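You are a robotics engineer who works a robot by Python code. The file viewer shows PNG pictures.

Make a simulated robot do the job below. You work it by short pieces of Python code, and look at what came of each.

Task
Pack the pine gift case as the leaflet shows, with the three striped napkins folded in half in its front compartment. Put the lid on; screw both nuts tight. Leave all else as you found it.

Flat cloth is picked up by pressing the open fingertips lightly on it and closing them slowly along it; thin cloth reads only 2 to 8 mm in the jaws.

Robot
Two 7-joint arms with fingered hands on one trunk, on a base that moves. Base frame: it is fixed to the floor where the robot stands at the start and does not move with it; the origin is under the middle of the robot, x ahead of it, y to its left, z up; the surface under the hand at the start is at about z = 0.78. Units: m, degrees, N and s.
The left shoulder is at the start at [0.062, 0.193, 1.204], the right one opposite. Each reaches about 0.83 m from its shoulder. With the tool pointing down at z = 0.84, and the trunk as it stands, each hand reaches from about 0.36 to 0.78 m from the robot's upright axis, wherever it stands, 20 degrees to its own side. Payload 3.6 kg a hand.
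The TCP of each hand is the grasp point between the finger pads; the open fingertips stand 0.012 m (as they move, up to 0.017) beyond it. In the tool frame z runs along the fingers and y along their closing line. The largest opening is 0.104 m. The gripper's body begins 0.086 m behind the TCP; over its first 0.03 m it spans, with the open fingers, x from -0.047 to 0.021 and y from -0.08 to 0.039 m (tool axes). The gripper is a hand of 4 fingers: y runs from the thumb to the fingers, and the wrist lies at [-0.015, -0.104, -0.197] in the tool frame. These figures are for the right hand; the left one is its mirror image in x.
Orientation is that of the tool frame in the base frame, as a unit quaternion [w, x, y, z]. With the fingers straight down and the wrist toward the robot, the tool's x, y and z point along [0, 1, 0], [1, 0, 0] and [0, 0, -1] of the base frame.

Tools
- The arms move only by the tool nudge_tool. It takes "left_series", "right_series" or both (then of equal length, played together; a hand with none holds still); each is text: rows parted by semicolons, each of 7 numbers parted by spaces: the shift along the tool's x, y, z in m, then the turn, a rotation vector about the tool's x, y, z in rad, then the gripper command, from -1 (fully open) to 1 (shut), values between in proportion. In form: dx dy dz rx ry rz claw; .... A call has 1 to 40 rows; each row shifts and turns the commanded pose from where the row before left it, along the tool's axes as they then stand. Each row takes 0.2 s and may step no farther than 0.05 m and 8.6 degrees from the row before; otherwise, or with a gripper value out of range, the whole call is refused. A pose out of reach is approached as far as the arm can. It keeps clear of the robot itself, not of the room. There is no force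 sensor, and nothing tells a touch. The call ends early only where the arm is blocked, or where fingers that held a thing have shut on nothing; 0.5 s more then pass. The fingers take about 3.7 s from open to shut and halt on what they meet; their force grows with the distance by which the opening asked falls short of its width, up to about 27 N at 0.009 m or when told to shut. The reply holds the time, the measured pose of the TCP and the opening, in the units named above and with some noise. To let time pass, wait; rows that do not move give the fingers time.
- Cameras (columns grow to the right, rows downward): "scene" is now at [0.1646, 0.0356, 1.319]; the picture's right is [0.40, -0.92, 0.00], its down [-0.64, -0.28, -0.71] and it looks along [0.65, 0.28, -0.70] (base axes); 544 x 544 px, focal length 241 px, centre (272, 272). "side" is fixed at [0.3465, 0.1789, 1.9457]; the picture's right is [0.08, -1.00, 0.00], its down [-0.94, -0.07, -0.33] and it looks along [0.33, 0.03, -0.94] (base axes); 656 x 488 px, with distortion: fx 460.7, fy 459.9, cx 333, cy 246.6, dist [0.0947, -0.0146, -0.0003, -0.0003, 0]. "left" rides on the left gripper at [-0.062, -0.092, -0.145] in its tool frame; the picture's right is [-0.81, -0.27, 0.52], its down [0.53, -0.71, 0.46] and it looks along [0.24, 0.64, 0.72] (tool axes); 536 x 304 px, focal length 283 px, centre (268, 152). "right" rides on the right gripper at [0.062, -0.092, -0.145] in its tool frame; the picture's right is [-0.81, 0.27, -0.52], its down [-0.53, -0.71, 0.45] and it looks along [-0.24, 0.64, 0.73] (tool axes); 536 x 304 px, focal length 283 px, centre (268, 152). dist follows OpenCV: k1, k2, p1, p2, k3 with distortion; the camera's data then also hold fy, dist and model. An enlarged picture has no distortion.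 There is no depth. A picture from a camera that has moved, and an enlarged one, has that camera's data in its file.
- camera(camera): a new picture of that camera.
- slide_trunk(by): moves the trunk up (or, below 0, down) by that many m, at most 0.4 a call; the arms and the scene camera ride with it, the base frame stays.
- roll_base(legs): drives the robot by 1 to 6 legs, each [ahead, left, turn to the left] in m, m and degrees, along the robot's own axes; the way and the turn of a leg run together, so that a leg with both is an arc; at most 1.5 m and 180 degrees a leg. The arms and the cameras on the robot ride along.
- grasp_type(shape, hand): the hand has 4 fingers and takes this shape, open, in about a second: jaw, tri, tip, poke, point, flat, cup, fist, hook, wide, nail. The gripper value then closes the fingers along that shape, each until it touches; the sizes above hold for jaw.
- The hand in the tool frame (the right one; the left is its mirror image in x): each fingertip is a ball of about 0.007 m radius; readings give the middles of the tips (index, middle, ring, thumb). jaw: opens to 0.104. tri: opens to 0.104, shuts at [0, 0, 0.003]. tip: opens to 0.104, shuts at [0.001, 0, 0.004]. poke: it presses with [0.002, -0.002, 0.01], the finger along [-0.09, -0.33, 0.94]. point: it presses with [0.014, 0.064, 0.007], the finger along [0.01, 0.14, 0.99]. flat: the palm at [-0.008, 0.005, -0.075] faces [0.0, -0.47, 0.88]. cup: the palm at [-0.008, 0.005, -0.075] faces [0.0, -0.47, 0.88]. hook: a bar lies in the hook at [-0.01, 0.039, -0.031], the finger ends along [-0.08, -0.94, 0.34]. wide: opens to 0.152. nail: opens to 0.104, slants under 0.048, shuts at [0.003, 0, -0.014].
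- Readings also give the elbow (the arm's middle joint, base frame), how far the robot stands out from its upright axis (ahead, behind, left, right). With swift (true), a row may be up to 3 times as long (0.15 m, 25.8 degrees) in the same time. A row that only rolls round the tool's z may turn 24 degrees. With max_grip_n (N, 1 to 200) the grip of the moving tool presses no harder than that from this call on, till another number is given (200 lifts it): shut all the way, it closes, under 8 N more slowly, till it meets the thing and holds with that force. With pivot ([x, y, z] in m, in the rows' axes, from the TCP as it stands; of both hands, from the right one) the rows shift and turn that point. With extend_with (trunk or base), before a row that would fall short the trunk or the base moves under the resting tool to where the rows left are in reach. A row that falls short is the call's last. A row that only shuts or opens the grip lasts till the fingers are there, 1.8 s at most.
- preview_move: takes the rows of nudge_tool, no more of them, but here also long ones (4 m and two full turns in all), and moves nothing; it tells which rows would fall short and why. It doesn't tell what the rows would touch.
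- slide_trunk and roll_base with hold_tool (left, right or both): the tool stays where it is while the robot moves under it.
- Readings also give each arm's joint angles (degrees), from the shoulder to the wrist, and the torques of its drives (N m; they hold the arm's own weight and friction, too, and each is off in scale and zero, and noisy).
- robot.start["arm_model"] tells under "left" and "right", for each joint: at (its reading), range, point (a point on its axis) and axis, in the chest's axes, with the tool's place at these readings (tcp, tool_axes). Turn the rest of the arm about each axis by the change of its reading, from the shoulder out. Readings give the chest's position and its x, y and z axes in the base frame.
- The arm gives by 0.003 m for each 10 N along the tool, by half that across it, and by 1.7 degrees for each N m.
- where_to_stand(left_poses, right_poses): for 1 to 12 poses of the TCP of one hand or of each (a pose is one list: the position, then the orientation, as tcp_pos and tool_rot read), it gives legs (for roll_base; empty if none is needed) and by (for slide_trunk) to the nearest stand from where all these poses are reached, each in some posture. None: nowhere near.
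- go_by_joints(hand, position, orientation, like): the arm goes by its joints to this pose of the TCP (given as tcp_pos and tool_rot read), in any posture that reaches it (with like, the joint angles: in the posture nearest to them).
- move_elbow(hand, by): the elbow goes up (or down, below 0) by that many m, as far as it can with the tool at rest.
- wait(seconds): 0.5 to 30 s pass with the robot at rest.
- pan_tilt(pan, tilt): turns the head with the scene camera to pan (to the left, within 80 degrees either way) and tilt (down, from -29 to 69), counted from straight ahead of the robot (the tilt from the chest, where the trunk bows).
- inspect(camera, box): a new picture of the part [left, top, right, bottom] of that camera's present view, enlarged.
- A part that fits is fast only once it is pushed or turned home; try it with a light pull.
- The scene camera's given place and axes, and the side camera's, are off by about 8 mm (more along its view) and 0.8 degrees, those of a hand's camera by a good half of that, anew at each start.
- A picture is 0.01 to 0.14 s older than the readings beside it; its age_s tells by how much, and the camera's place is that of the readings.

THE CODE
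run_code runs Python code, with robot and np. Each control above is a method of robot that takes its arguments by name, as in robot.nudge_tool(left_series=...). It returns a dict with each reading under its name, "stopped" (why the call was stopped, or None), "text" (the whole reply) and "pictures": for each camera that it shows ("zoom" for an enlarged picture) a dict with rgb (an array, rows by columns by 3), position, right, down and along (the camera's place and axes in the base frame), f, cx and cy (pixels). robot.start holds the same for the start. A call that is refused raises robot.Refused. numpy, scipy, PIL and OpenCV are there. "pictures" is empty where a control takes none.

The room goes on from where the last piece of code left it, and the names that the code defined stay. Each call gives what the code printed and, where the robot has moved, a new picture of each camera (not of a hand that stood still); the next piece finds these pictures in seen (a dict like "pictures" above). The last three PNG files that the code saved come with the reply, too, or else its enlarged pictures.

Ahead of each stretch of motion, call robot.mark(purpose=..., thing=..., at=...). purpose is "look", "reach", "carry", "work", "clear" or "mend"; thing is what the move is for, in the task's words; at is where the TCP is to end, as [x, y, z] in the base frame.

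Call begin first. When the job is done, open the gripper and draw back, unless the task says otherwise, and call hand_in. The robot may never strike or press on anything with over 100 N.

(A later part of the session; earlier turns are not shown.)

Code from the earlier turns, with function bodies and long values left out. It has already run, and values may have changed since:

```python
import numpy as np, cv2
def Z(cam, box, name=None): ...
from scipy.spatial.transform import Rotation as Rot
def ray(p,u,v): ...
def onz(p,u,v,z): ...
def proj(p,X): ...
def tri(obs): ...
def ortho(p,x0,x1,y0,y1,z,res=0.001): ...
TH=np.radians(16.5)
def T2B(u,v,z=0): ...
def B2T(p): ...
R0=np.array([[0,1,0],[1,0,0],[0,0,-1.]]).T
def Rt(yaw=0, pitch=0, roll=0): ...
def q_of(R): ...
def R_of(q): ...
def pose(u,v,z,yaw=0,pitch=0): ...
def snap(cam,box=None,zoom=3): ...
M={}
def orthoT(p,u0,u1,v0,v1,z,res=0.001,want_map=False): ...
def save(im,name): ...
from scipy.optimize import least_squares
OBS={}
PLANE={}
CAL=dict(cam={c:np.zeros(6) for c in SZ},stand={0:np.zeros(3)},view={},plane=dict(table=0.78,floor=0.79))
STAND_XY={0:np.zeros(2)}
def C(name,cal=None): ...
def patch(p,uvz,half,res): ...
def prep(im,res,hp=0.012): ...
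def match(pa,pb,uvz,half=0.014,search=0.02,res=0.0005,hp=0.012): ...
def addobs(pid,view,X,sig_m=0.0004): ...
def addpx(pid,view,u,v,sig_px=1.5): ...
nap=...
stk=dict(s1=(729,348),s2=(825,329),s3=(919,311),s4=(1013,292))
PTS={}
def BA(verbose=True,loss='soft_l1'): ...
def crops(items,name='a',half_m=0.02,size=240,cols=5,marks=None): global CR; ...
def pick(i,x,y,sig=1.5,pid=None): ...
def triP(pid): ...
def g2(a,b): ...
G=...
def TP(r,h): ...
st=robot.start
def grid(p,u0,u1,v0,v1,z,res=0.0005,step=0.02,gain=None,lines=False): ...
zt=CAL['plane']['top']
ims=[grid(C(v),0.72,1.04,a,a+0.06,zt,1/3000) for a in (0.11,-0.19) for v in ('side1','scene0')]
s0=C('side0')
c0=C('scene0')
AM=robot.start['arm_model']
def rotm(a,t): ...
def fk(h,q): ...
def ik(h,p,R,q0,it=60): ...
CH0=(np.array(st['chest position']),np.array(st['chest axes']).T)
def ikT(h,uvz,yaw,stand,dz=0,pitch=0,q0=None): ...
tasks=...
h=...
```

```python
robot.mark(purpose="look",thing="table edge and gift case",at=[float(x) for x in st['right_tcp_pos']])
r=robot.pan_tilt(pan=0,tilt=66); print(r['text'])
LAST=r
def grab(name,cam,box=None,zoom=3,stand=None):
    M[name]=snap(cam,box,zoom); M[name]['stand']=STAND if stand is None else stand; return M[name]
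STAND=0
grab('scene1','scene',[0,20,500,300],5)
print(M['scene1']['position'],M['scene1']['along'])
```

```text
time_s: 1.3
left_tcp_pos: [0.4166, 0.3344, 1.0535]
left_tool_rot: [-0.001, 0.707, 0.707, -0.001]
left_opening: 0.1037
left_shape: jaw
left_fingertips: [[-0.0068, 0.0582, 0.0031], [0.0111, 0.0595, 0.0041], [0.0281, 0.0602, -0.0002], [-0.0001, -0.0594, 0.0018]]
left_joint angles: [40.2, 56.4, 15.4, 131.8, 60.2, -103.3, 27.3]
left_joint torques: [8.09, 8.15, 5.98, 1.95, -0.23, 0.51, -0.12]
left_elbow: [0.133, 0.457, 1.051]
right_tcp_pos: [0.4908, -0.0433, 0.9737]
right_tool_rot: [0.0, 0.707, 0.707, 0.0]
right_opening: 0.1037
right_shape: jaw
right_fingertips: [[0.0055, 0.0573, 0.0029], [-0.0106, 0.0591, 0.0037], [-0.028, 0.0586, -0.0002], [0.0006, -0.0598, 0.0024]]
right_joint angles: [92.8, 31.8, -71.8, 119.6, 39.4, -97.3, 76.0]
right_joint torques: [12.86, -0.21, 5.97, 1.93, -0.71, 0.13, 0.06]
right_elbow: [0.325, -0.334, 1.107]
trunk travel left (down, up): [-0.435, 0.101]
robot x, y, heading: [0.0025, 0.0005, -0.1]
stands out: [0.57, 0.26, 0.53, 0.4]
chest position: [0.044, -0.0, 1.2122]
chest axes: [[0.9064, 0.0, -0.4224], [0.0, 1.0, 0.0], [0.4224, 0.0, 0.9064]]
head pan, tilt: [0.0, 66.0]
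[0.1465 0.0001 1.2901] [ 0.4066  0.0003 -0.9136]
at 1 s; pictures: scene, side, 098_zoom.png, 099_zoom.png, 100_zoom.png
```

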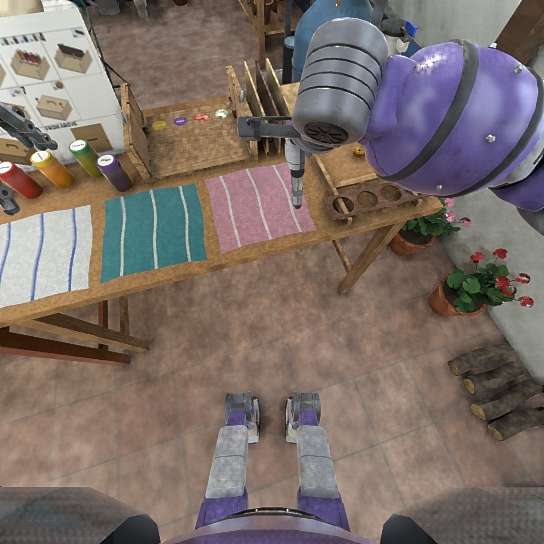

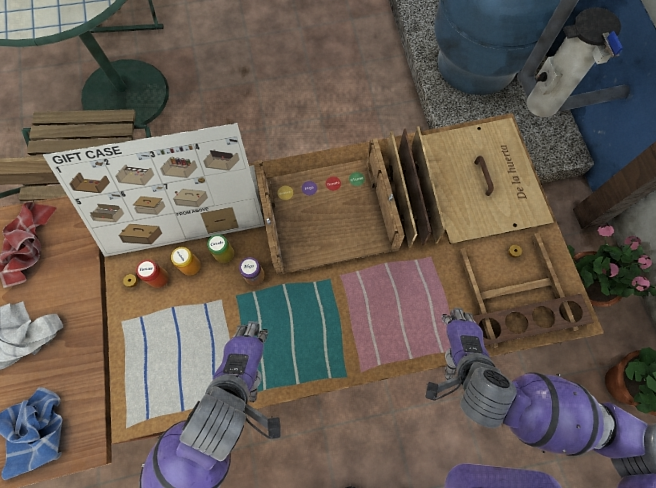

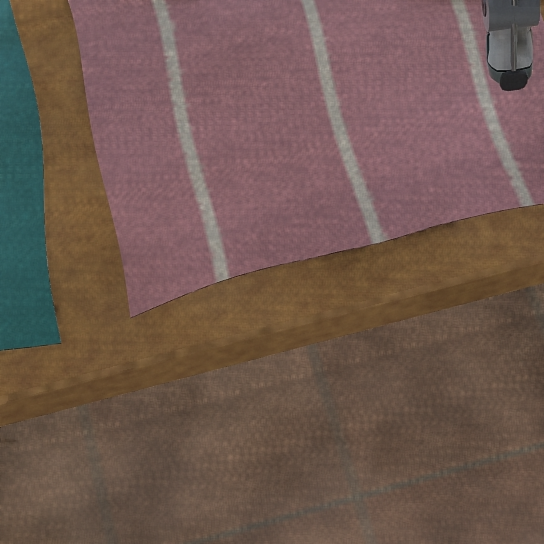

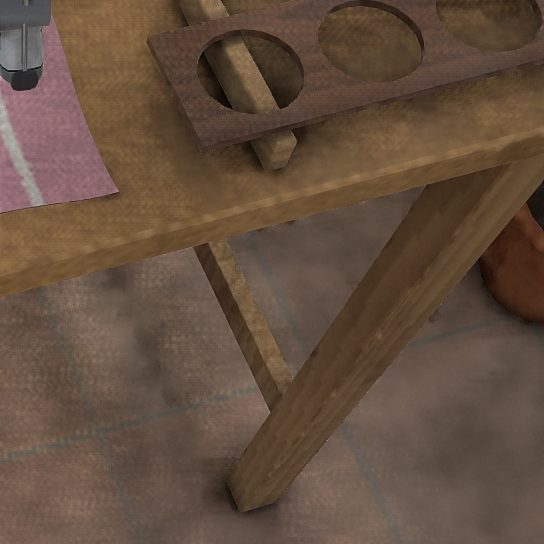

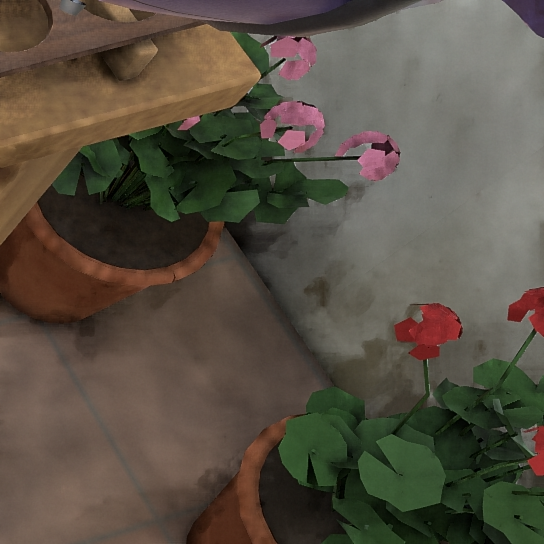

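```python
REF={k:('side0',0.012,0.8) for k in nap}; REF.update({k:('side0',0.026,0.5) for k in stk}); REF.update(higo=('side0',0.018,0.8),ciru=('side0',0.018,0.8),lidh=('side0',0.01,0.8))
def newref(pid,view,X,half,thr=0.8,plane=None):
    addobs(pid,view,X,0.0003); PTS[pid]=np.array(X); REF[pid]=(view,half,thr)
    if plane: PLANE[pid]=plane
def auto(view,pids=None,search=0.008,sig=0.0004,verbose=True):
    out=[]; p=C(view); H,W=p['rgb'].shape[:2]
    for k in (pids or REF):
        rv,half,thr=REF[k]
        if rv==view or k not in OBS: continue
        o=OBS[k][rv]; z=PTS[k][2] if k in PTS else 0.783
        X=onz(C(rv),o[0],o[1],z); uv=proj(p,X)[0]
        if (X-p['position'])@p['along']<0.03 or not(0<uv[0]<W and 0<uv[1]<H): continue
        m=match(C(rv),p,B2T(X),half=half,search=search)
        if m is not None and m[1]>thr:
            addobs(k,view,T2B(*m[0]),sig); out.append(f"{k}:{(m[0]-B2T(X))[0]*1000:.1f},{(m[0]-B2T(X))[1]*1000:.1f}({m[1]:.2f})")
    if verbose: print(view,' '.join(out))
s0=C('side0')
CAL['plane']['rack']=0.807; CAL['plane']['lid']=0.79
for k,(u,v) in dict(tom=(182,650),mem=(315,600)).items(): newref(k,'side0',onz(s0,u,v,CAL['plane']['jar']),0.018,0.8,('jar',0.0003,0))
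for k,(u,v) in dict(h1=(0.4875,-0.334),h2=(0.4875,-0.401),h3=(0.488,-0.468),h4=(0.4885,-0.536)).items(): newref(k,'side2',T2B(u,v,0.807),0.032,0.6,('rack',0.0003,0))
auto('scene1'); auto('scene0',['h1','h2','h3','mem']); auto('right0b',['h3','h4'])
BA()
save(np.vstack([grid(C(v),0.42,0.56,-0.62,-0.28,CAL['plane']['rack'],1/2500) for v in ('side2','scene1')]),'a')
```

```text
scene1 p1:0.3,-0.0(0.97) p2:0.3,-0.1(0.98) p3:0.1,-0.2(0.98) p4:-0.0,-0.1(0.99) p6:-0.1,-0.1(0.98) p7:0.0,-0.0(0.98) p8:-0.2,0.1(0.97) t1:0.2,0.1(0.95) t2:0.6,-0.0(0.97) t3:0.1,-0.1(0.98) t4:0.1,0.0(0.96) t5:0.2,-0.0(0.95) t6:-0.3,0.0(0.98) t7:-0.3,-0.0(0.98) t8:-0.1,-0.0(0.98) w2:0.3,0.2(0.98) w3:1.6,1.1(0.99) w4:0.8,0.1(0.97) w5:0.3,0.2(0.99) s2:0.3,-0.2(0.83) s3:0.4,-0.2(0.59) higo:0.1,0.2(0.92) ciru:0.4,0.2(0.91) mem:0.3,0.5(0.89) h1:1.0,1.2(0.70) h2:1.9,-0.6(0.73) h3:1.8,-0.7(0.79)
scene0 h1:0.8,1.5(0.69) h2:1.6,-0.5(0.72)
right0b h3:0.3,-0.2(0.69) h4:-0.2,0.6(0.64)
rms 0.36783233984474756 n 135
scene [ 1.1 -7.9 -4.7] [ 0.59 -0.17  0.15] sd [2.1 1.8 2. ] [0.11 0.13 0.16]
side [-1.5  3.2 -4.3] [ 0.3  -0.25  0.05] sd [2.9 4.5 4.8] [0.2  0.14 0.18]
left [ 3.5 -0.3  3.8] [-0.05  0.11 -0.35] sd [2.1 2.3 2.4] [0.15 0.19 0.17]
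right [-1.2 -0.8 -2.2] [-0.2   0.14  0.07] sd [2.6 2.1 2.4] [0.2  0.15 0.17]
{'table': (np.float64(0.7819), np.float64(3.8)), 'floor': (np.float64(0.7952), np.float64(3.9)), 'top': (np.float64(0.8941), np.float64(3.4)), 'jar': (np.float64(0.8687), np.float64(3.4)), 'rack': (np.float64(0.8088), np.float64(3.7)), 'lid': (np.float64(0.79), np.float64(0.0))}
bad []
at 1 s; pictures: a.png
```

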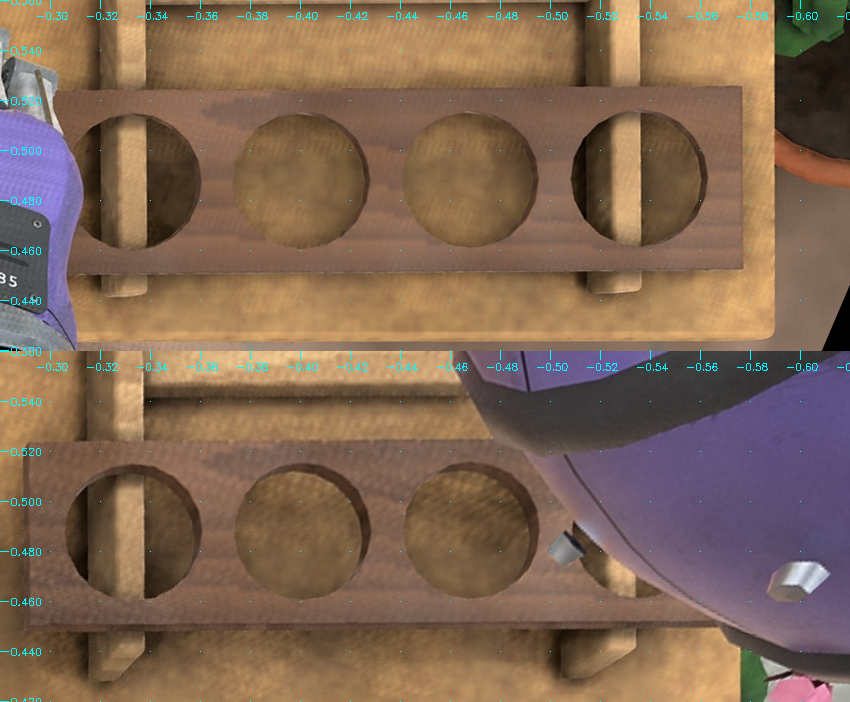

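```python
from scipy.spatial.transform import Slerp
from scipy.interpolate import CubicSpline, PchipInterpolator
def W2R(p,R=None):
    """world -> told frame at the current stand"""
    s=CAL['stand'][STAND]; b=np.r_[STAND_XY[STAND],0]; Rz=Rot.from_euler('z',s[2]).as_matrix()
    q=Rz.T@(np.array(p)-b-np.r_[s[:2],0])+b
    return q if R is None else (q,Rz.T@R)
def R2W(p,R=None):
    s=CAL['stand'][STAND]; b=np.r_[STAND_XY[STAND],0]; Rz=Rot.from_euler('z',s[2]).as_matrix()
    q=Rz@(np.array(p)-b)+b+np.r_[s[:2],0]
    return q if R is None else (q,Rz@R)
CMD={h:[*TP(LAST,h),0.104] for h in ('left','right')}
def claw(o): return float(np.clip(1-2*o/0.104,-1,1))
def ypr(R):
    """world R -> yaw,pitch,roll as in Rt"""
    A=Rot.from_matrix(Rot.from_euler('z',-TH).as_matrix()@R@R0.T).as_euler('ZYX',degrees=True)
    return np.array([A[0],-A[1],A[2]])
def wp(u,v,z,yaw=0,pitch=0,roll=0,o=None): 
    p,R=W2R(T2B(u,v,z),Rt(yaw,pitch,roll)); return (p,R,o)
def path(h,wps,vmax=0.04,wmax=7.0,blend=0.04,acc=0.015,n=None,vend=None):
    """poses (told frame) along a polyline with rounded corners and eased speed"""
    Ps=[CMD[h][0]]+[w[0] for w in wps]; Rs=[CMD[h][1]]+[w[1] for w in wps]; Os=[CMD[h][2]]
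    for w in wps: Os.append(Os[-1] if w[2] is None else w[2])
    L=[max(np.linalg.norm(Ps[i+1]-Ps[i]),np.degrees(np.linalg.norm(Rot.from_matrix(Rs[i].T@Rs[i+1]).as_rotvec()))*vmax/wmax,1e-5) for i in range(len(wps))]
    S=np.r_[0,np.cumsum(L)]; Ps=np.array(Ps); sl=Slerp(S,Rot.from_matrix(np.array(Rs)))
    ss=np.linspace(0,S[-1],400); ve=vend or acc
    vv=np.minimum(vmax,np.minimum(np.sqrt((acc*0.6)**2+2*acc*ss),np.sqrt((ve*0.5)**2+2*ve*(S[-1]-ss))))
    tt=np.r_[0,np.cumsum(np.diff(ss)/((vv[1:]+vv[:-1])/2))]; N=max(1,int(np.ceil(tt[-1])))
    if n: N=max(N,n)
    out=[]
    for s in np.interp(np.linspace(0,tt[-1],N+1)[1:],tt,ss):
        s=min(s,S[-1]); p=np.array([np.interp(s,S,Ps[:,j]) for j in range(3)])
        for i in range(1,len(S)-1):
            b=min(blend,L[i-1]/2,L[i]/2)
            if abs(s-S[i])<b:
                t=(s-S[i]+b)/(2*b); A=Ps[i]+(Ps[i-1]-Ps[i])*b/L[i-1]; B=Ps[i]+(Ps[i+1]-Ps[i])*b/L[i]
                p=(1-t)**2*A+2*t*(1-t)*Ps[i]+t*t*B
        nxt=min(np.searchsorted(S,s-1e-9),len(S)-1)
        out.append((p,sl(s).as_matrix(),Os[max(nxt,1)]))
    return out
def rows(h,poses):
    p,R,_=CMD[h]; out=[]
    for q,Q,o in poses:
        d=R.T@(q-p); w=Rot.from_matrix(R.T@Q).as_rotvec()
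        out.append(' '.join(f'{x:.6f}' for x in np.r_[d,w])+f' {claw(o):.4f}'); p,R=q,Q
    return '; '.join(out)
def state(r=None,hands=('left','right')):
    r=r or LAST
    for h in hands:
        p,R=TP(r,h); pw,Rw=R2W(p,R); e=p-CMD[h][0]
        print(h,'uvz',B2T(pw),'ypr',np.round(ypr(Rw),1),'open',r[h+'_opening'],'err_uvz_mm',np.round(B2T(e)*1000,1),'rot',round(np.degrees(np.linalg.norm(Rot.from_matrix(R@CMD[h][1].T).as_rotvec())),2),'q',np.round(r[h+'_joint angles']),'elb',np.round(B2T(np.array(r[h+'_elbow'])),2))
    print('t',r['time_s'],'stopped',r['stopped'],'base',r['robot x, y, heading'],'chest',r['chest position'])
def run(left=None,right=None,preview=False,quiet=False,**kw):
    global LAST
    ser={h:ps for h,ps in (('left',left),('right',right)) if ps}
    N=max(len(p) for p in ser.values())
    ser={h:list(p)+[p[-1]]*(N-len(p)) for h,p in ser.items()}
    if preview:
        r=robot.preview_move(**{h+'_series':rows(h,p) for h,p in ser.items()}); print(N,'rows;',r['text']); return r
    for i in range(0,N,40):
        r=robot.nudge_tool(**{h+'_series':rows(h,p[i:i+40]) for h,p in ser.items()},**kw); LAST=r
        for h,p in ser.items(): CMD[h]=list(p[i:i+40][-1])
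        extra=[l for l in r['text'].split('\n') if not l.startswith(('left_','right_','time_s','trunk travel','robot x','stands out','chest','head pan'))]
        if extra: print('NOTE',extra)
        if r['stopped']: break
    if not quiet: state(r,list(ser))
    return r
def hold(h,n=1,o=None): return [(CMD[h][0],CMD[h][1],CMD[h][2] if o is None else o)]*n
def mark(purpose,thing,w): robot.mark(purpose=purpose,thing=thing,at=[float(x) for x in w[0]])
def tiny(): save(np.zeros((8,8,3),np.uint8),'z')
w=wp(0.488,-0.434,0.865,0.4,o=0.094)
ps=path('right',[wp(0.475,-0.40,0.91,0.4,o=0.094),w],blend=0.06)
run(right=ps,preview=True)
mark('reach','jar rack',wp(0.488,-0.434,0.81))
r=run(right=ps); print(r['right_fingertips'])
grab('right1','right',None,2); tiny()
```

```text
9 rows; every row is in reach
right fingertips at the last pose, as now bent (base frame): [[0.645, -0.255, 0.862], [0.65, -0.271, 0.861], [0.655, -0.287, 0.865], [0.534, -0.295, 0.863]]
NOTE ["right joints allow a turn about the tool's z of: [140.0, -70.0]"]
right uvz [ 0.4876 -0.4346  0.8645] ypr [ 0.3 -0.2  0.1] open 0.096 err_uvz_mm [-0.4 -0.6 -0.5] rot 0.26 q [ 82.  56. -69.  87.  63. -47.  16.] elb [ 0.1  -0.48  1.11]
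t 3.4 stopped None base [0.0025, 0.0005, -0.1] chest [0.044, -0.0001, 1.2125]
[[0.0055, 0.0501, 0.0055], [-0.0114, 0.0555, 0.0045], [-0.028, 0.0548, -0.0002], [-0.0001, -0.0551, 0.0038]]
at 3 s; pictures: scene, right, side, z.png
```

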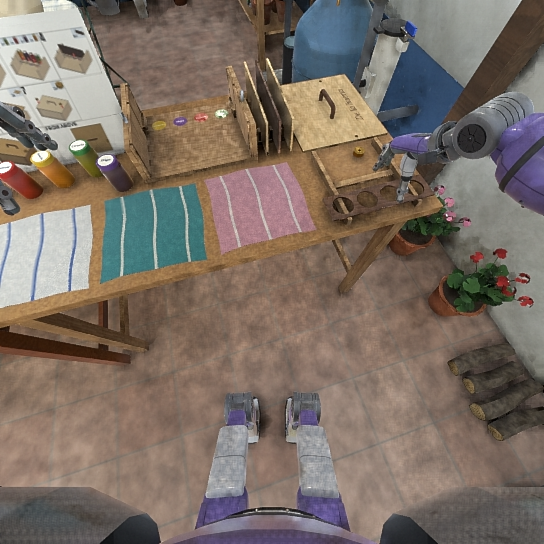

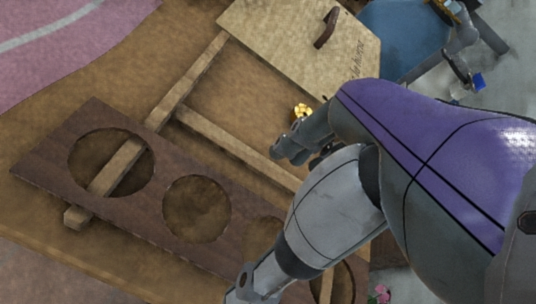

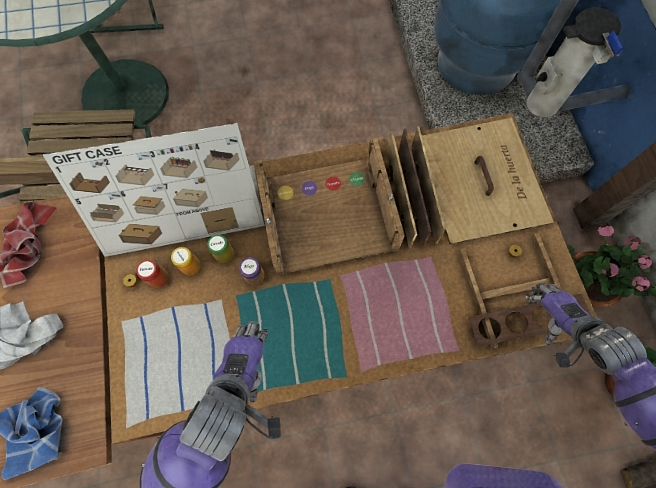

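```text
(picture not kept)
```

```python
grab('scene2','scene',[220,50,450,240],5); grab('side3','side',[400,110,560,360],5)
s0=C('side0')
newref('p9','side3',onz(C('side3'),*proj(C('side3'),onz(C('scene0'),1019/0.6,555/0.6,0.784))[0],0.784),0.012,0.8,('table',0.001,0.002))
newref('p10','side3',onz(C('scene0'),963/0.6,544/0.6,0.784),0.012,0.8,('table',0.001,0.002))
newref('lidh2','side0',onz(s0,1636,478,0.79),0.01,0.8,('lid',0.0003,0)); PLANE['lidh']=('lid',0.0003,0)
for k,(u,v) in dict(lt1=(1660,355),lt2=(1625,265),lt3=(1597,190)).items(): newref(k,'side0',onz(s0,u,v,0.79),0.02,0.6,('lid',0.0003,0))
for k in ['h1','h2','h3','h4']: OBS.pop(k); REF.pop(k)
auto('scene2'); auto('right1'); auto('scene0',['p9','p10']); auto('scene1',['p9','p10'])
BA()
save(np.vstack([grid(C(v),0.42,0.56,-0.62,-0.28,CAL['plane']['rack'],1/2500) for v in ('side3','scene2','right1')]),'a')
```

```text
scene2 p3:0.0,-0.3(0.98) p4:-0.0,-0.2(0.99) p5:0.0,-0.4(0.97) lidh:0.3,-0.9(0.97) p9:0.3,-0.4(0.93) p10:-0.3,-0.3(0.98) lidh2:0.6,-0.9(0.97) lt1:1.1,-1.1(0.98) lt2:1.3,-1.0(0.97) lt3:1.4,-1.1(0.96)
right1 lidh:-1.0,-3.2(0.90) lidh2:0.0,-2.9(0.88) lt2:0.7,-2.4(0.93) lt3:0.7,-2.6(0.88)
scene0 p9:0.2,-0.3(0.95) p10:-0.1,-0.1(0.98)
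scene1 p9:0.2,-0.3(0.93) p10:-0.3,-0.2(0.98)
rms 0.3049621185951527 n 148
scene [ 1.6 -8.5 -4.9] [ 0.6  -0.16  0.14] sd [2.  1.8 2. ] [0.09 0.12 0.14]
side [-3.  -0.2 -8.2] [ 0.28 -0.2   0.03] sd [2.8 3.8 3. ] [0.18 0.13 0.16]
left [ 2.4 -0.6  4.9] [-0.04  0.1  -0.37] sd [1.9 2.3 2.1] [0.15 0.17 0.15]
right [-0.8 -1.7 -0.7] [-0.19  0.12  0.09] sd [2.5 2.  1.8] [0.15 0.14 0.18]
{'table': (np.float64(0.7796), np.float64(2.7)), 'floor': (np.float64(0.7931), np.float64(2.9)), 'top': (np.float64(0.8924), np.float64(2.7)), 'jar': (np.float64(0.8668), np.float64(2.7)), 'rack': (np.float64(0.8088), np.float64(0.0)), 'lid': (np.float64(0.7885), np.float64(2.9))}
bad []
at 3 s; pictures: a.png
```

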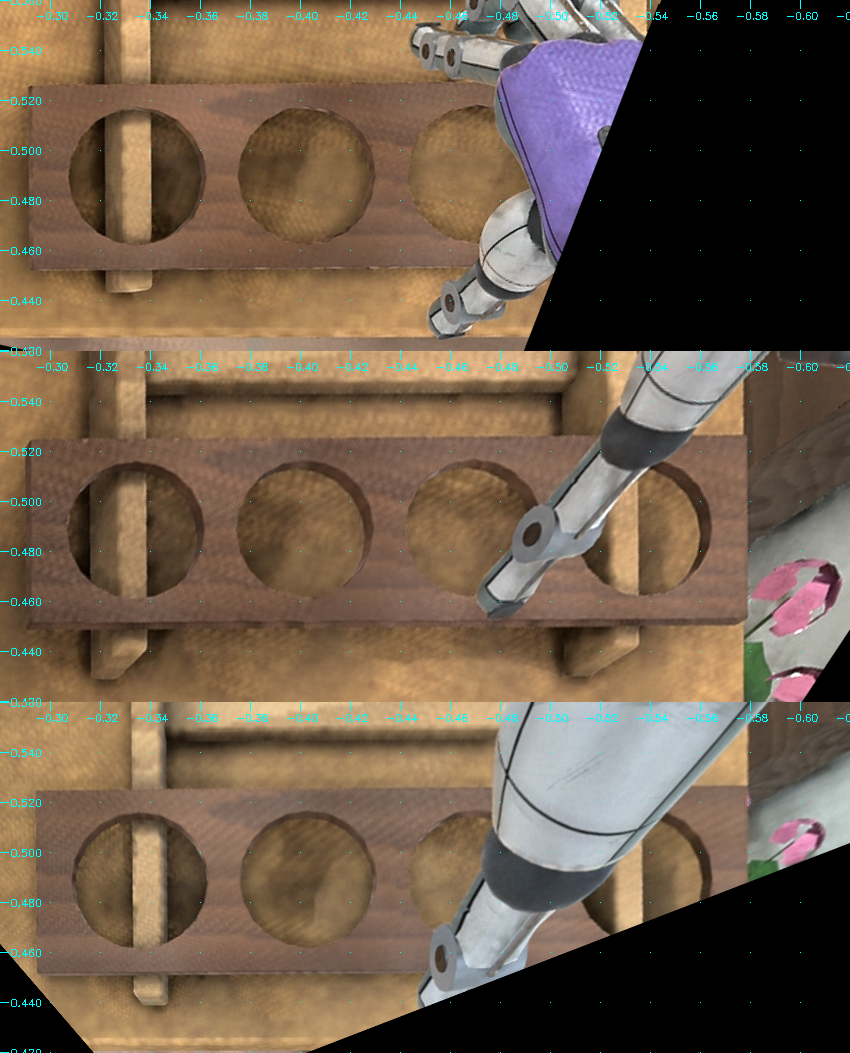

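```python
w=wp(0.4892,-0.4352,0.8078,0.4,o=0.090)
mark('reach','jar rack',w)
ps=path('right',[w],vmax=0.025,acc=0.01)
r=run(right=ps+[(w[0],w[1],0.0)]*2,max_grip_n=12); print(r['right_fingertips'])
a=Z('right',[150,80,400,304],'a'); b=Z('scene',[350,140,440,230],'b')
```

```text
NOTE ["right joints allow a turn about the tool's z of: [130.0, -60.0]"]
right uvz [ 0.4887 -0.435   0.808 ] ypr [ 0.3 -0.2  0. ] open 0.076 err_uvz_mm [-0.5  0.2  0.2] rot 0.18 q [ 79.  53. -72.  81.  61. -40.  16.] elb [ 0.11 -0.47  1.09]
t 6.3 stopped None base [0.0025, 0.0005, -0.1] chest [0.0442, -0.0, 1.2115]
[[0.007, 0.0454, 0.0057], [-0.01, 0.0437, 0.0043], [-0.0279, 0.0437, 0.0001], [0.0013, -0.0399, 0.0033]]
at 6 s; pictures: scene, right, side, a.png, b.png
```

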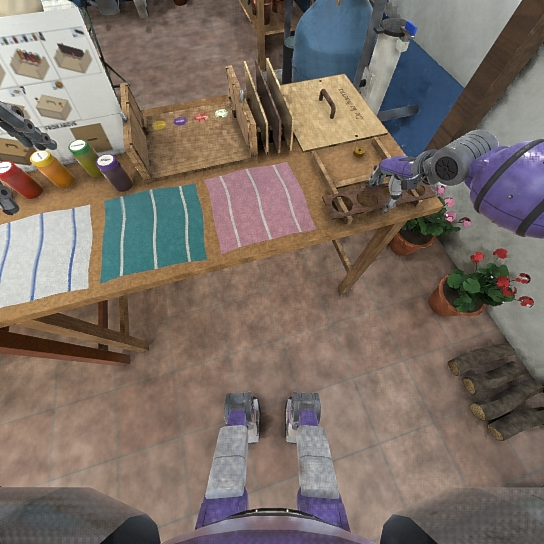

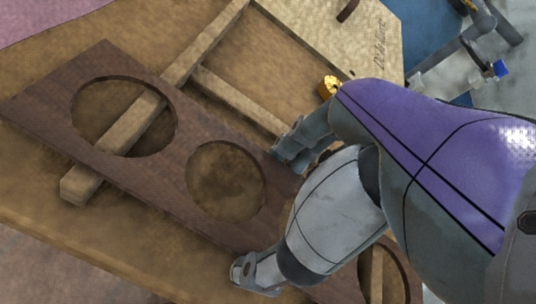

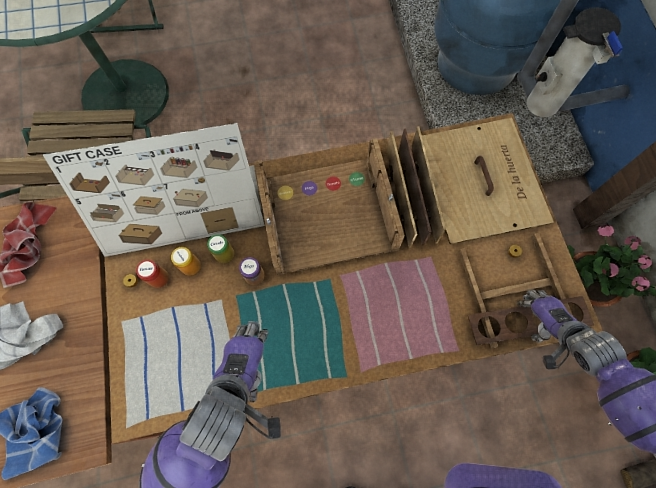

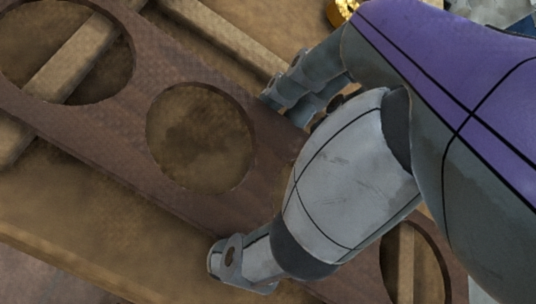

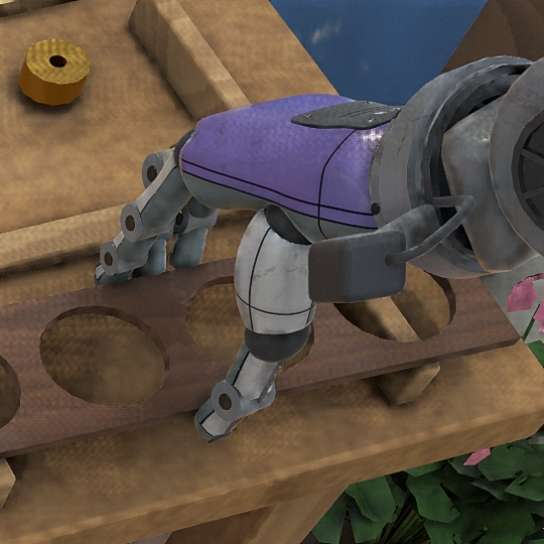

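```python
grab('right2','right',None,2); auto('right2')
pc=np.array([0.63,-0.01,0.97]); uc=B2T(pc)
mark('carry','jar rack',wp(0.96,-0.01,0.83))
ps=path('right',[wp(0.4892,-0.4352,0.90,0.4),wp(uc[0],uc[1],0.97,-16.5)],blend=0.05,vmax=0.035,acc=0.01)
r=run(right=ps); print(r['right_fingertips']); tiny()
```

```text
right2 lidh2:-0.7,-0.5(0.95) lt1:-0.6,0.1(0.93) lt2:-0.7,0.0(0.91) lt3:-0.8,0.0(0.80)
NOTE ["right joints allow a turn about the tool's z of: [70.0, -90.0]"]
right uvz [ 0.6011 -0.1888  0.9702] ypr [-16.3   0.2   0.1] open 0.0757 err_uvz_mm [-0.1 -0.3  0.2] rot 0.3 q [ 98.  17. -72.  81.  40. -81.  60.] elb [ 0.27 -0.35  1.12]
t 9.6 stopped None base [0.0025, 0.0005, -0.1] chest [0.0439, -0.0001, 1.2125]
[[0.007, 0.0454, 0.0057], [-0.01, 0.0437, 0.0043], [-0.0271, 0.0438, 0.0003], [0.0001, -0.0402, 0.0039]]
at 10 s; pictures: scene, right, side, z.png
```

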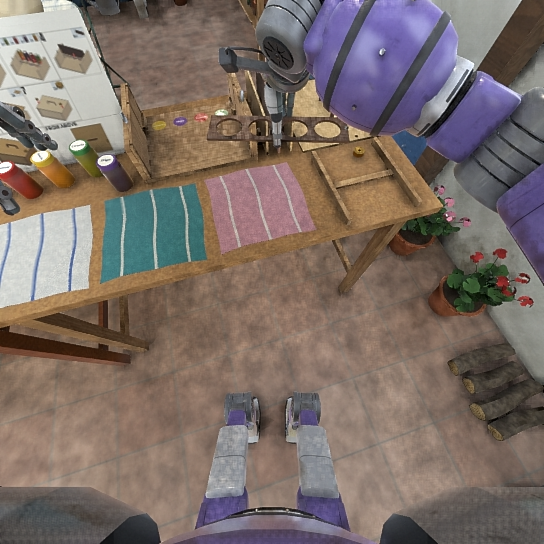

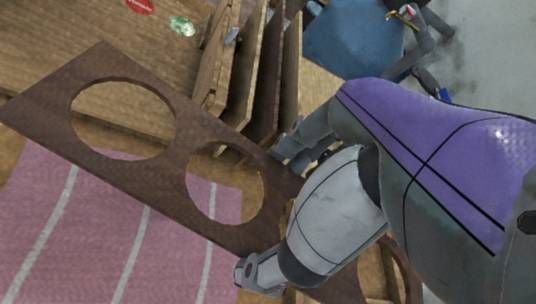

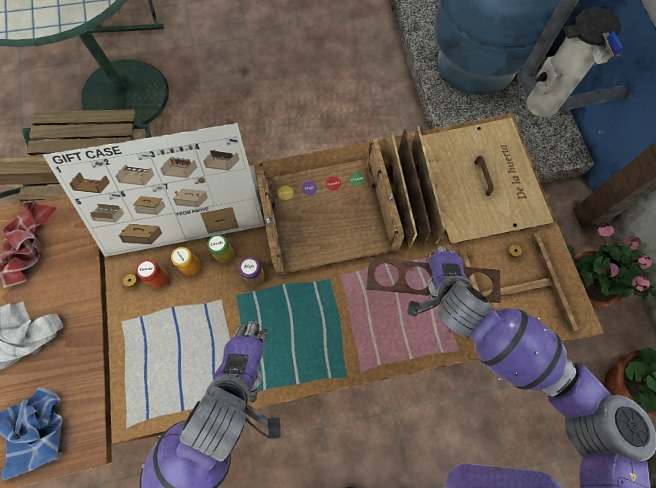

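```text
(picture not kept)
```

```python
grab('right3','right',None,2); auto('right3')
def leg_to(u,v,hd):
    x,y,h=LAST['robot x, y, heading']; h=np.radians(h); tgt=W2R(T2B(u,v,0)); d=Rot.from_euler('z',-h).as_matrix()@(tgt-np.array([x,y,0])); th=TH+np.radians(hd)-CAL['stand'][STAND][2]-h
    if abs(th)>1e-4: d=Rot.from_euler('z',-th/2).as_matrix()@d*(th/2)/np.sin(th/2)
    return [float(d[0]),float(d[1]),float(np.degrees(th))]
def drive(u,v,hd=0,**kw):
    global LAST,STAND
    lg=leg_to(u,v,hd); print('leg',lg); old=LAST
    r=robot.roll_base(legs=[lg],**kw); LAST=r
    prev=CAL['stand'][STAND].copy(); STAND=max(CAL['stand'])+1; CAL['stand'][STAND]=prev; STAND_XY[STAND]=np.array(r['robot x, y, heading'][:2])
    for h in CMD: CMD[h]=[*TP(r,h),CMD[h][2]]
    state(r); print(B2T(np.r_[STAND_XY[STAND],0])); return r
r=drive(0.33,0.0); print(r['text']); tiny()
```

```text
right3 p4:0.2,0.3(0.99) p5:0.0,0.1(0.97) s4:-0.0,0.2(0.50)
leg [0.32513372306668964, 0.04766576748232079, 16.6]
left uvz [0.7444 0.3363 1.0533] ypr [ 0.1 -0.1 -0.1] open 0.1037 err_uvz_mm [0. 0. 0.] rot 0.0 q [  40.   56.   15.  132.   60. -103.   27.] elb [0.46 0.46 1.05]
right uvz [ 0.9579 -0.0078  0.9698] ypr [ 0.2 -0.1  0.2] open 0.0755 err_uvz_mm [0. 0. 0.] rot 0.0 q [ 98.  17. -72.  81.  40. -81.  59.] elb [ 0.69 -0.26  1.13]
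t 12.1 stopped None base [0.3145, 0.0899, 16.8] chest [0.3561, 0.1073, 1.2125]
[ 0.3271 -0.0031  0.    ]
time_s: 12.1
left_tcp_pos: [0.6182, 0.5339, 1.0533]
left_tool_rot: [0.0, 0.598, 0.802, -0.001]
left_opening: 0.1037
left_shape: jaw
left_fingertips: [[-0.0068, 0.0582, 0.0031], [0.0111, 0.0595, 0.0041], [0.0281, 0.0602, -0.0002], [-0.0001, -0.0594, 0.0018]]
left_joint angles: [40.1, 56.4, 15.4, 131.8, 60.1, -103.3, 27.3]
left_joint torques: [8.05, 8.2, 5.89, 1.93, -0.23, 0.51, -0.12]
left_elbow: [0.311, 0.57, 1.051]
right_tcp_pos: [0.9207, 0.2646, 0.9698]
right_tool_rot: [-0.002, 0.597, 0.802, 0.0]
right_opening: 0.0755
right_shape: jaw
right_fingertips: [[0.007, 0.0454, 0.0057], [-0.01, 0.0437, 0.0043], [-0.0275, 0.0433, 0.0001], [0.0006, -0.0401, 0.003]]
right_joint angles: [98.4, 17.1, -71.7, 81.0, 40.5, -80.8, 59.4]
right_joint torques: [16.36, -0.82, 6.13, 2.39, -0.6, 0.34, 0.04]
right_elbow: [0.731, -0.051, 1.126]
trunk travel left (down, up): [-0.435, 0.101]
robot x, y, heading: [0.3145, 0.0899, 16.8]
stands out: [0.7, 0.26, 0.53, 0.33]
chest position: [0.3561, 0.1073, 1.2125]
chest axes: [[0.869, 0.2581, -0.4222], [-0.2848, 0.9586, -0.0001], [0.4047, 0.1203, 0.9065]]
head pan, tilt: [0.0, 66.0]
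at 12 s; pictures: scene, right, left, side, z.png
```

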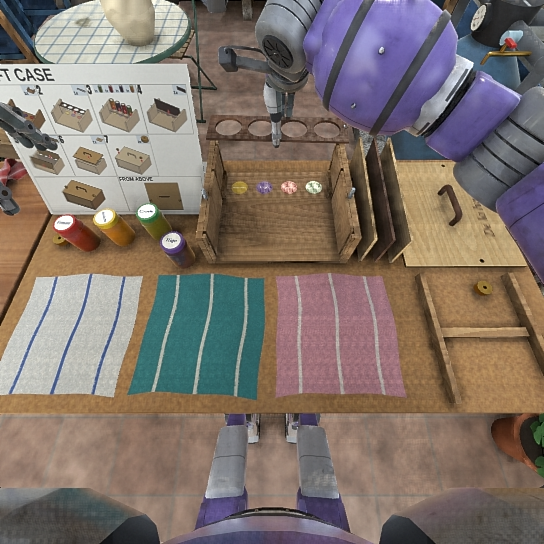

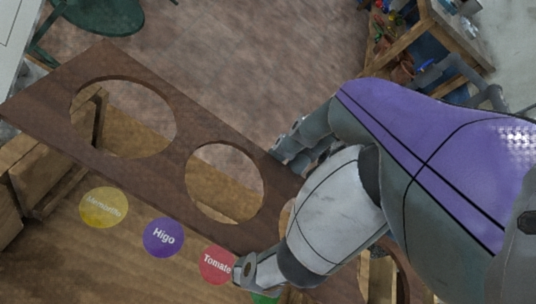

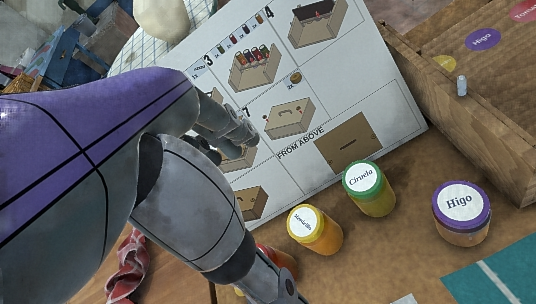

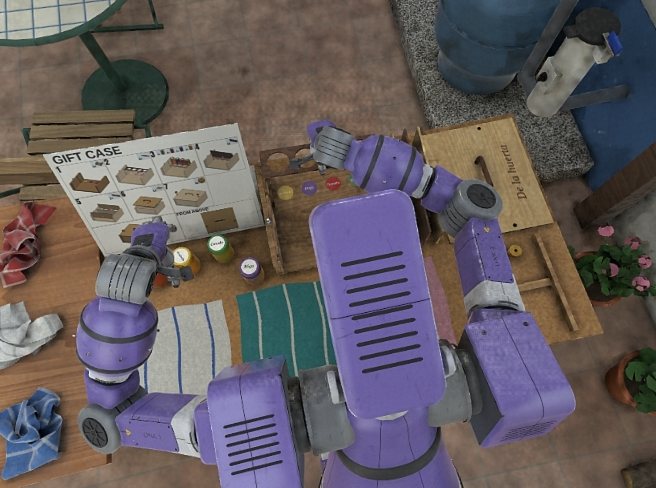

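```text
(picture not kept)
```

```python
grab('scene3','scene',[0,105,544,410],5); grab('right4','right',None,3); grab('left1','left',None,2); grab('side4','side',[245,130,355,212],6)
for v in ['scene3','right4','left1']: auto(v,search=0.012)
BA()
def toolpt(h,x,r=None):
    p,R=R2W(*TP(r or LAST,h)); return p+R@np.array(x)
def totool(h,X,r=None):
    p,R=R2W(*TP(r or LAST,h)); return R.T@(np.array(X)-p)
rc=dict(rLf=(0.142,-0.035,0.002),rLb=(0.142,0.039,0.002),rRf=(-0.144,-0.035,0.002),rRb=(-0.144,0.039,0.002))
crops([(k,v,toolpt('right',x)) for v in ('scene3','right4','side4') for k,x in rc.items()],'a',half_m=0.015,cols=4)
```

```text
scene3 p1:-0.3,0.0(0.96) p2:-0.2,-0.1(0.97) p3:-0.2,-0.1(0.97) p4:-0.1,0.1(0.98) p5:-0.2,-0.1(0.98) p6:0.6,-0.4(0.82) p7:-0.1,-0.1(0.98) p8:-0.0,0.0(0.98) t1:-0.1,-0.1(0.98) t2:-0.0,-0.2(0.95) t3:-0.1,-0.1(0.98) t4:-0.1,-0.0(0.98) t5:-0.1,0.0(0.98) t7:-0.0,-0.1(0.98) t8:-0.0,-0.1(0.97) w1:-0.2,-0.3(0.98) w2:-0.1,-0.2(0.99) w3:-0.1,-0.2(0.98) w4:-0.1,-0.3(0.98) w5:-0.1,0.1(0.98) s1:-0.1,-0.1(0.85) s2:-0.0,-0.0(0.83) higo:-0.2,-0.1(0.88) ciru:-0.4,-0.2(0.90) lidh:-0.2,0.0(0.98) tom:-1.1,-1.7(0.93) mem:-0.5,-0.2(0.88) p9:0.2,0.1(0.88) p10:-0.0,0.0(0.98) lidh2:-0.1,0.3(0.98) lt1:-0.2,-0.0(0.99) lt2:-0.1,0.1(0.92)
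right4 s1:0.4,-0.3(0.73) s2:0.2,-0.2(0.76)
left1 t1:-0.3,-0.6(0.98) t2:-0.4,-0.8(0.97) s2:0.1,-1.0(0.93) higo:0.0,-0.9(0.94) ciru:0.1,-0.7(0.91) mem:0.1,-0.4(0.88)
rms 0.28317165796723104 n 196
scene [ 1.8 -8.7 -5.1] [ 0.58 -0.17  0.13] sd [1.9 1.7 1.9] [0.07 0.1  0.12]
side [-3.1 -0.5 -8.7] [ 0.28 -0.2   0.01] sd [2.6 3.2 2.4] [0.14 0.11 0.13]
left [ 2.4 -0.2  5.4] [-0.01  0.07 -0.39] sd [1.6 2.2 2. ] [0.13 0.14 0.13]
right [-0.6 -1.8 -0.7] [-0.21  0.12  0.07] sd [2.4 1.7 1.7] [0.12 0.13 0.14]
stand 1 [0.2 0.5] 0.01 sd [1.1 1.  1.1]
{'table': (np.float64(0.7792), np.float64(2.4)), 'floor': (np.float64(0.7926), np.float64(2.5)), 'top': (np.float64(0.892), np.float64(2.4)), 'jar': (np.float64(0.8665), np.float64(2.4)), 'rack': (np.float64(0.8088), np.float64(0.0)), 'lid': (np.float64(0.788), np.float64(2.5))}
bad []
at 12 s; pictures: a.png
```

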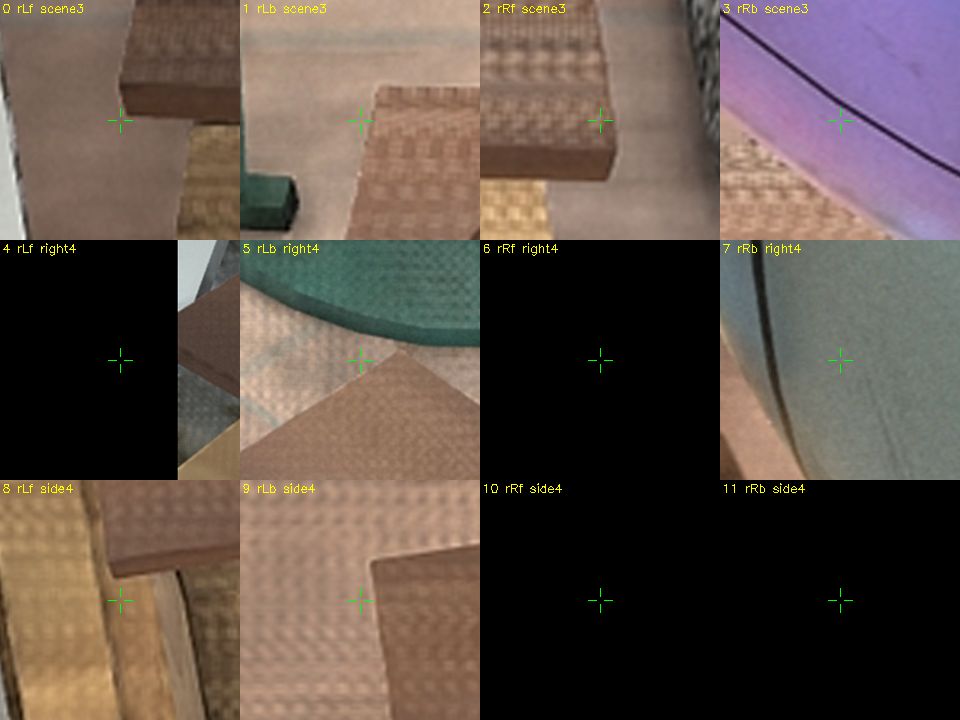

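```python
from scipy.ndimage import map_coordinates
def px(i,x,y):
    info,size,cols=CR; lab,vw,uv,s=info[i]
    return vw,(uv[0]+(x-(i%cols)*size-size/2)/s,uv[1]+(y-(i//cols)*size-size/2)/s)
def seg(a,b,n=12,t0=0.03,t1=0.97):
    a=np.array(a,float);b=np.array(b,float); d=(b-a)/np.linalg.norm(b-a); return [(a+(b-a)*t,d) for t in np.linspace(t0,t1,n)]
def circ(c,r,n=24,a0=0,a1=360):
    return [(np.array(c)+r*np.array([np.cos(a),np.sin(a),0]),np.array([-np.sin(a),np.cos(a),0])) for a in np.radians(np.linspace(a0,a1,n,endpoint=False))]
def findedge(p,X,T,search,along=0.0015):
    uv=proj(p,[X,X+T*1e-4]); t=uv[1]-uv[0]; t/=np.linalg.norm(t); nrm=np.array([-t[1],t[0]]); k=p['f']/((X-p['position'])@p['along'])
    H,W=p['rgb'].shape[:2]; S=search*k+2
    if not(S<uv[0,0]<W-S and S<uv[0,1]<H-S): return None
    ss=np.arange(-S-2,S+2,0.25); aa=np.linspace(-along*k,along*k,7)
    Pp=uv[0][None,None]+ss[:,None,None]*nrm+aa[None,:,None]*t
    pr=cv2.remap(p['rgb'],Pp[...,0].astype(np.float32),Pp[...,1].astype(np.float32),cv2.INTER_LINEAR).astype(float)
    if (pr.sum(2)==0).any(): return None
    from scipy.ndimage import gaussian_filter1d
    g=np.linalg.norm(gaussian_filter1d(np.log(pr.mean(1)+10),3.5,axis=0,order=1),axis=1)[8:-8]; ss=ss[8:-8]
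    i=np.argmax(g)
    if i in (0,len(g)-1) or g[i]<0.006: return None
    return uv[0]+ss[i]*nrm,nrm,k
def fitpose(p0,R0_,pts=(),edges=(),search=(0.002,0.001),prior=(0.01,0.1),verbose=True):
    """pts: (model xyz, view, (u,v)); edges: (view,[(xyz,tangent)])"""
    cams={v:C(v) for v in {a[1] for a in pts}|{e[0] for e in edges}}
    x=np.zeros(6); E=[]
    def pose_(x): return p0+x[:3],Rot.from_rotvec(x[3:]).as_matrix()@R0_
    def res(x):
        p,R=pose_(x); r=[]
        for m,v,uv in pts:
            X=p+R@np.array(m); k=cams[v]['f']/((X-cams[v]['position'])@cams[v]['along']); r+=list((proj(cams[v],X)[0]-uv)/k/0.0004)
        for v,Mm,UV,N,K in E: r+=list(((proj(cams[v],p+Mm@R.T)-UV)*N).sum(1)/K/0.0004)
        return np.r_[r,x[:3]/prior[0],x[3:]/np.array(prior[1])]
    if pts: x=least_squares(res,x,x_scale=0.01).x
    if edges:
      for s in search:
        p,R=pose_(x); E=[]
        for v,sam in edges:
            f=[(m,findedge(cams[v],p+R@m,R@t,s)) for m,t in sam]; f=[(m,e) for m,e in f if e]
            if f: E.append((v,np.array([m for m,e in f]),np.array([e[0] for m,e in f]),np.array([e[1] for m,e in f]),np.array([e[2] for m,e in f])))
        x=least_squares(res,x,x_scale=0.01,loss='soft_l1').x
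    p,R=pose_(x)
    if verbose:
        print('pts res mm',np.round(res(x)[:2*len(pts)]*0.4,1))
        print(' | '.join(f"{v} n{len(K)} {np.median(e):.2f}±{np.std(e):.2f}" for v,Mm,UV,N,K in E for e in [((proj(cams[v],p+Mm@R.T)-UV)*N).sum(1)/K*1000]))
    return p,R
RT=Rot.from_euler('z',TH).as_matrix()
def rpy(R): return np.round(Rot.from_matrix(RT.T@R).as_euler('xyz',degrees=True),2)  # about u, v, z
def overlay(view,p,R,sams,name='a',pad=0.015,maxw=1100):
    c=C(view); X=np.array([p+R@m for m,t in sams]); uv=proj(c,X); k=c['f']/((X.mean(0)-c['position'])@c['along']); H,W=c['rgb'].shape[:2]
    lo=np.maximum(uv.min(0)-pad*k,0); hi=np.minimum(uv.max(0)+pad*k,[W,H]); s=min(maxw/(hi[0]-lo[0]),700/(hi[1]-lo[1]),4)
    im=cv2.warpAffine(c['rgb'],np.array([[s,0,-lo[0]*s],[0,s,-lo[1]*s]]),tuple(((hi-lo)*s).astype(int)),flags=cv2.INTER_CUBIC)
    im=np.clip(im.astype(float)*min(2.0,220/np.percentile(im,99)),0,255).astype(np.uint8)
    for q in (uv-lo)*s: cv2.circle(im,(int(round(q[0])),int(round(q[1]))),1,(0,255,0),-1)
    save(im,name)
# rack model: axes u,v,z ; origin middle of top face
L2,W2,TR=0.14275,0.037,0.006
mc=dict(Lf=(-W2,L2,0),Lb=(W2,L2,0),Rf=(-W2,-L2,0),Rb=(W2,-L2,0))
pts=[(mc['Lf'],*px(0,119,83)),(mc['Lb'],*px(1,377,87)),(mc['Rf'],*px(2,616,149)),(mc['Lb'],*px(5,401,349)),(mc['Lf'],*px(8,111,561)),(mc['Lb'],*px(9,372,561))]
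hv=[0.10125,0.03375,-0.03375,-0.10125]
rk_edges=lambda sc,ri:[(sc,seg(mc['Lf'],mc['Lb'])),(sc,seg(mc['Rf'],mc['Rb'],8,0.05,0.5)),(sc,seg(mc['Lb'],mc['Rb'],12,0.02,0.4)),(sc,seg(mc['Lb'],mc['Rb'],12,0.6,0.85)),(sc,seg((-W2,L2,-TR),(-W2,-L2,-TR),24)),
   (ri,seg(mc['Lf'],mc['Lb'])),(ri,seg(mc['Lb'],mc['Rb'],14,0.02,0.42)),(ri,seg((-W2,L2,-TR),(-W2,-L2,-TR),14,0.02,0.42)),(ri,circ((0,hv[0],0),0.0272,12,90,270)),(ri,circ((0,hv[1],0),0.0272,12,60,240))]
p,R=fitpose(toolpt('right',(-0.001,0.002,0.002)),RT,pts); print(B2T(p),rpy(R))
p,R=fitpose(p,R,[],rk_edges('scene3','right4')); print(B2T(p),rpy(R),totool('right',p))
RK=(p,R)
allr=seg(mc['Lf'],mc['Lb'])+seg(mc['Rf'],mc['Rb'])+seg(mc['Lb'],mc['Rb'],30)+seg(mc['Lf'],mc['Rf'],30)+seg((-W2,L2,-TR),(-W2,-L2,-TR),30)+sum([circ((0,v,0),0.0272) for v in hv],[])
overlay('scene3',p,R,allr,'a'); overlay('right4',p,R,allr,'b')
```

```text
pts res mm [-0.2 -0.3  0.6 -0.3 -1.  -0.3  0.1 -0.   0.1  0.6  0.5  0.3]

[ 0.9579 -0.0094  0.9701] [ 0.26  0.52 -2.12]
pts res mm []
scene3 n12 0.35±0.39 | scene3 n8 -0.38±0.20 | scene3 n12 0.03±0.08 | scene3 n12 -0.00±0.08 | scene3 n23 -0.04±0.26 | right4 n11 0.11±0.39 | right4 n14 -0.13±0.05 | right4 n14 0.57±0.14 | right4 n12 -0.10±0.48 | right4 n12 -0.26±0.50
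[ 0.9582 -0.0097  0.9706] [ 0.15  1.6  -2.21] [-0.0024 -0.0001 -0.0008]
at 12 s; pictures: a.png, b.png
```

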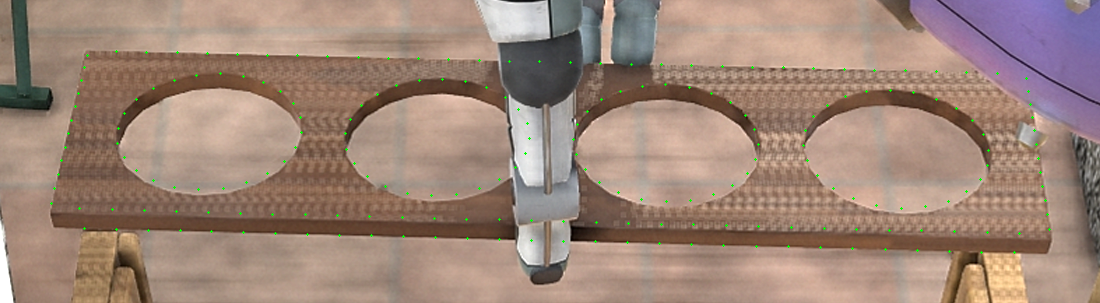

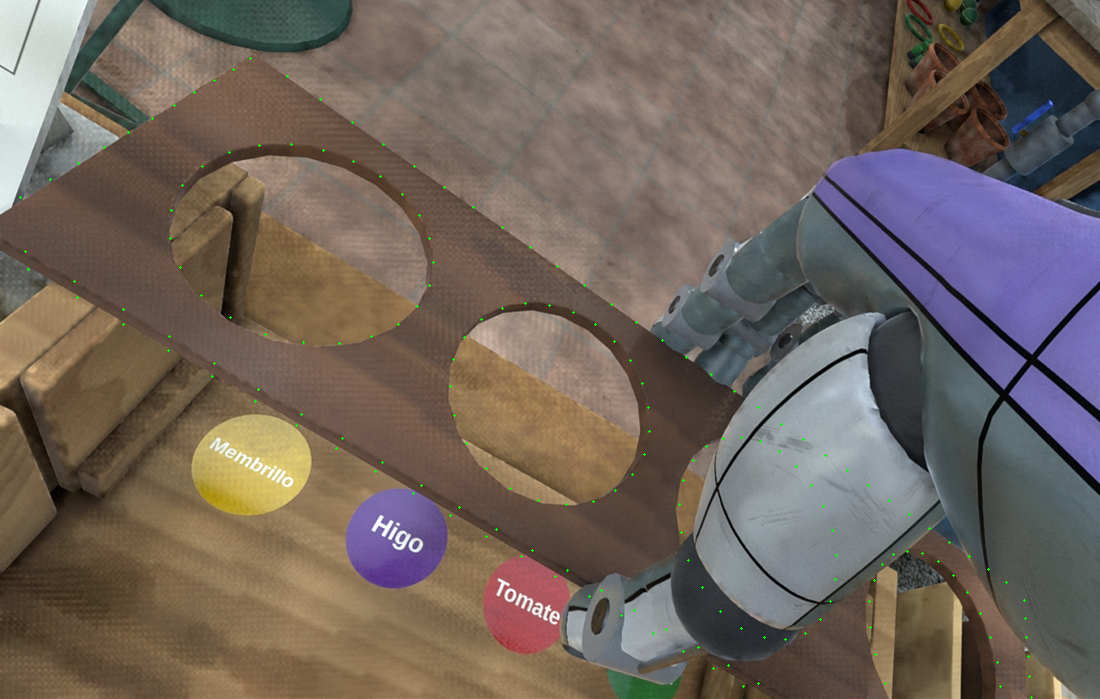

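```python
zt=CAL['plane']['top']
for k in ['studL','studR','wLb','wRb','wLf','wRf','s1','s2','s3','s4']: print(k,B2T(PTS[k]))
ims=[grid(C(v),0.72,1.03,0.11,0.17,zt,1/3000) for v in ('side1','scene3','right4')]+[grid(C(v),0.72,1.03,-0.19,-0.13,zt,1/3000) for v in ('side1','scene3','right3')]
h=min(i.shape[0] for i in ims); save(np.hstack([i[:h] for i in ims]),'a')
```

```text
studL [0.8425 0.1441 0.9172]
studR [ 0.8426 -0.1659  0.9176]
wLb [1.0238 0.1544 0.8919]
wRb [ 1.0245 -0.1746  0.892 ]
wLf [0.7377 0.1536 0.8921]
wRf [ 0.7403 -0.1753  0.8921]
s1 [0.9668 0.0914 0.7926]
s2 [0.9671 0.0231 0.7926]
s3 [ 0.9671 -0.0442  0.7927]
s4 [ 0.9677 -0.112   0.7926]
at 12 s; pictures: a.png
```

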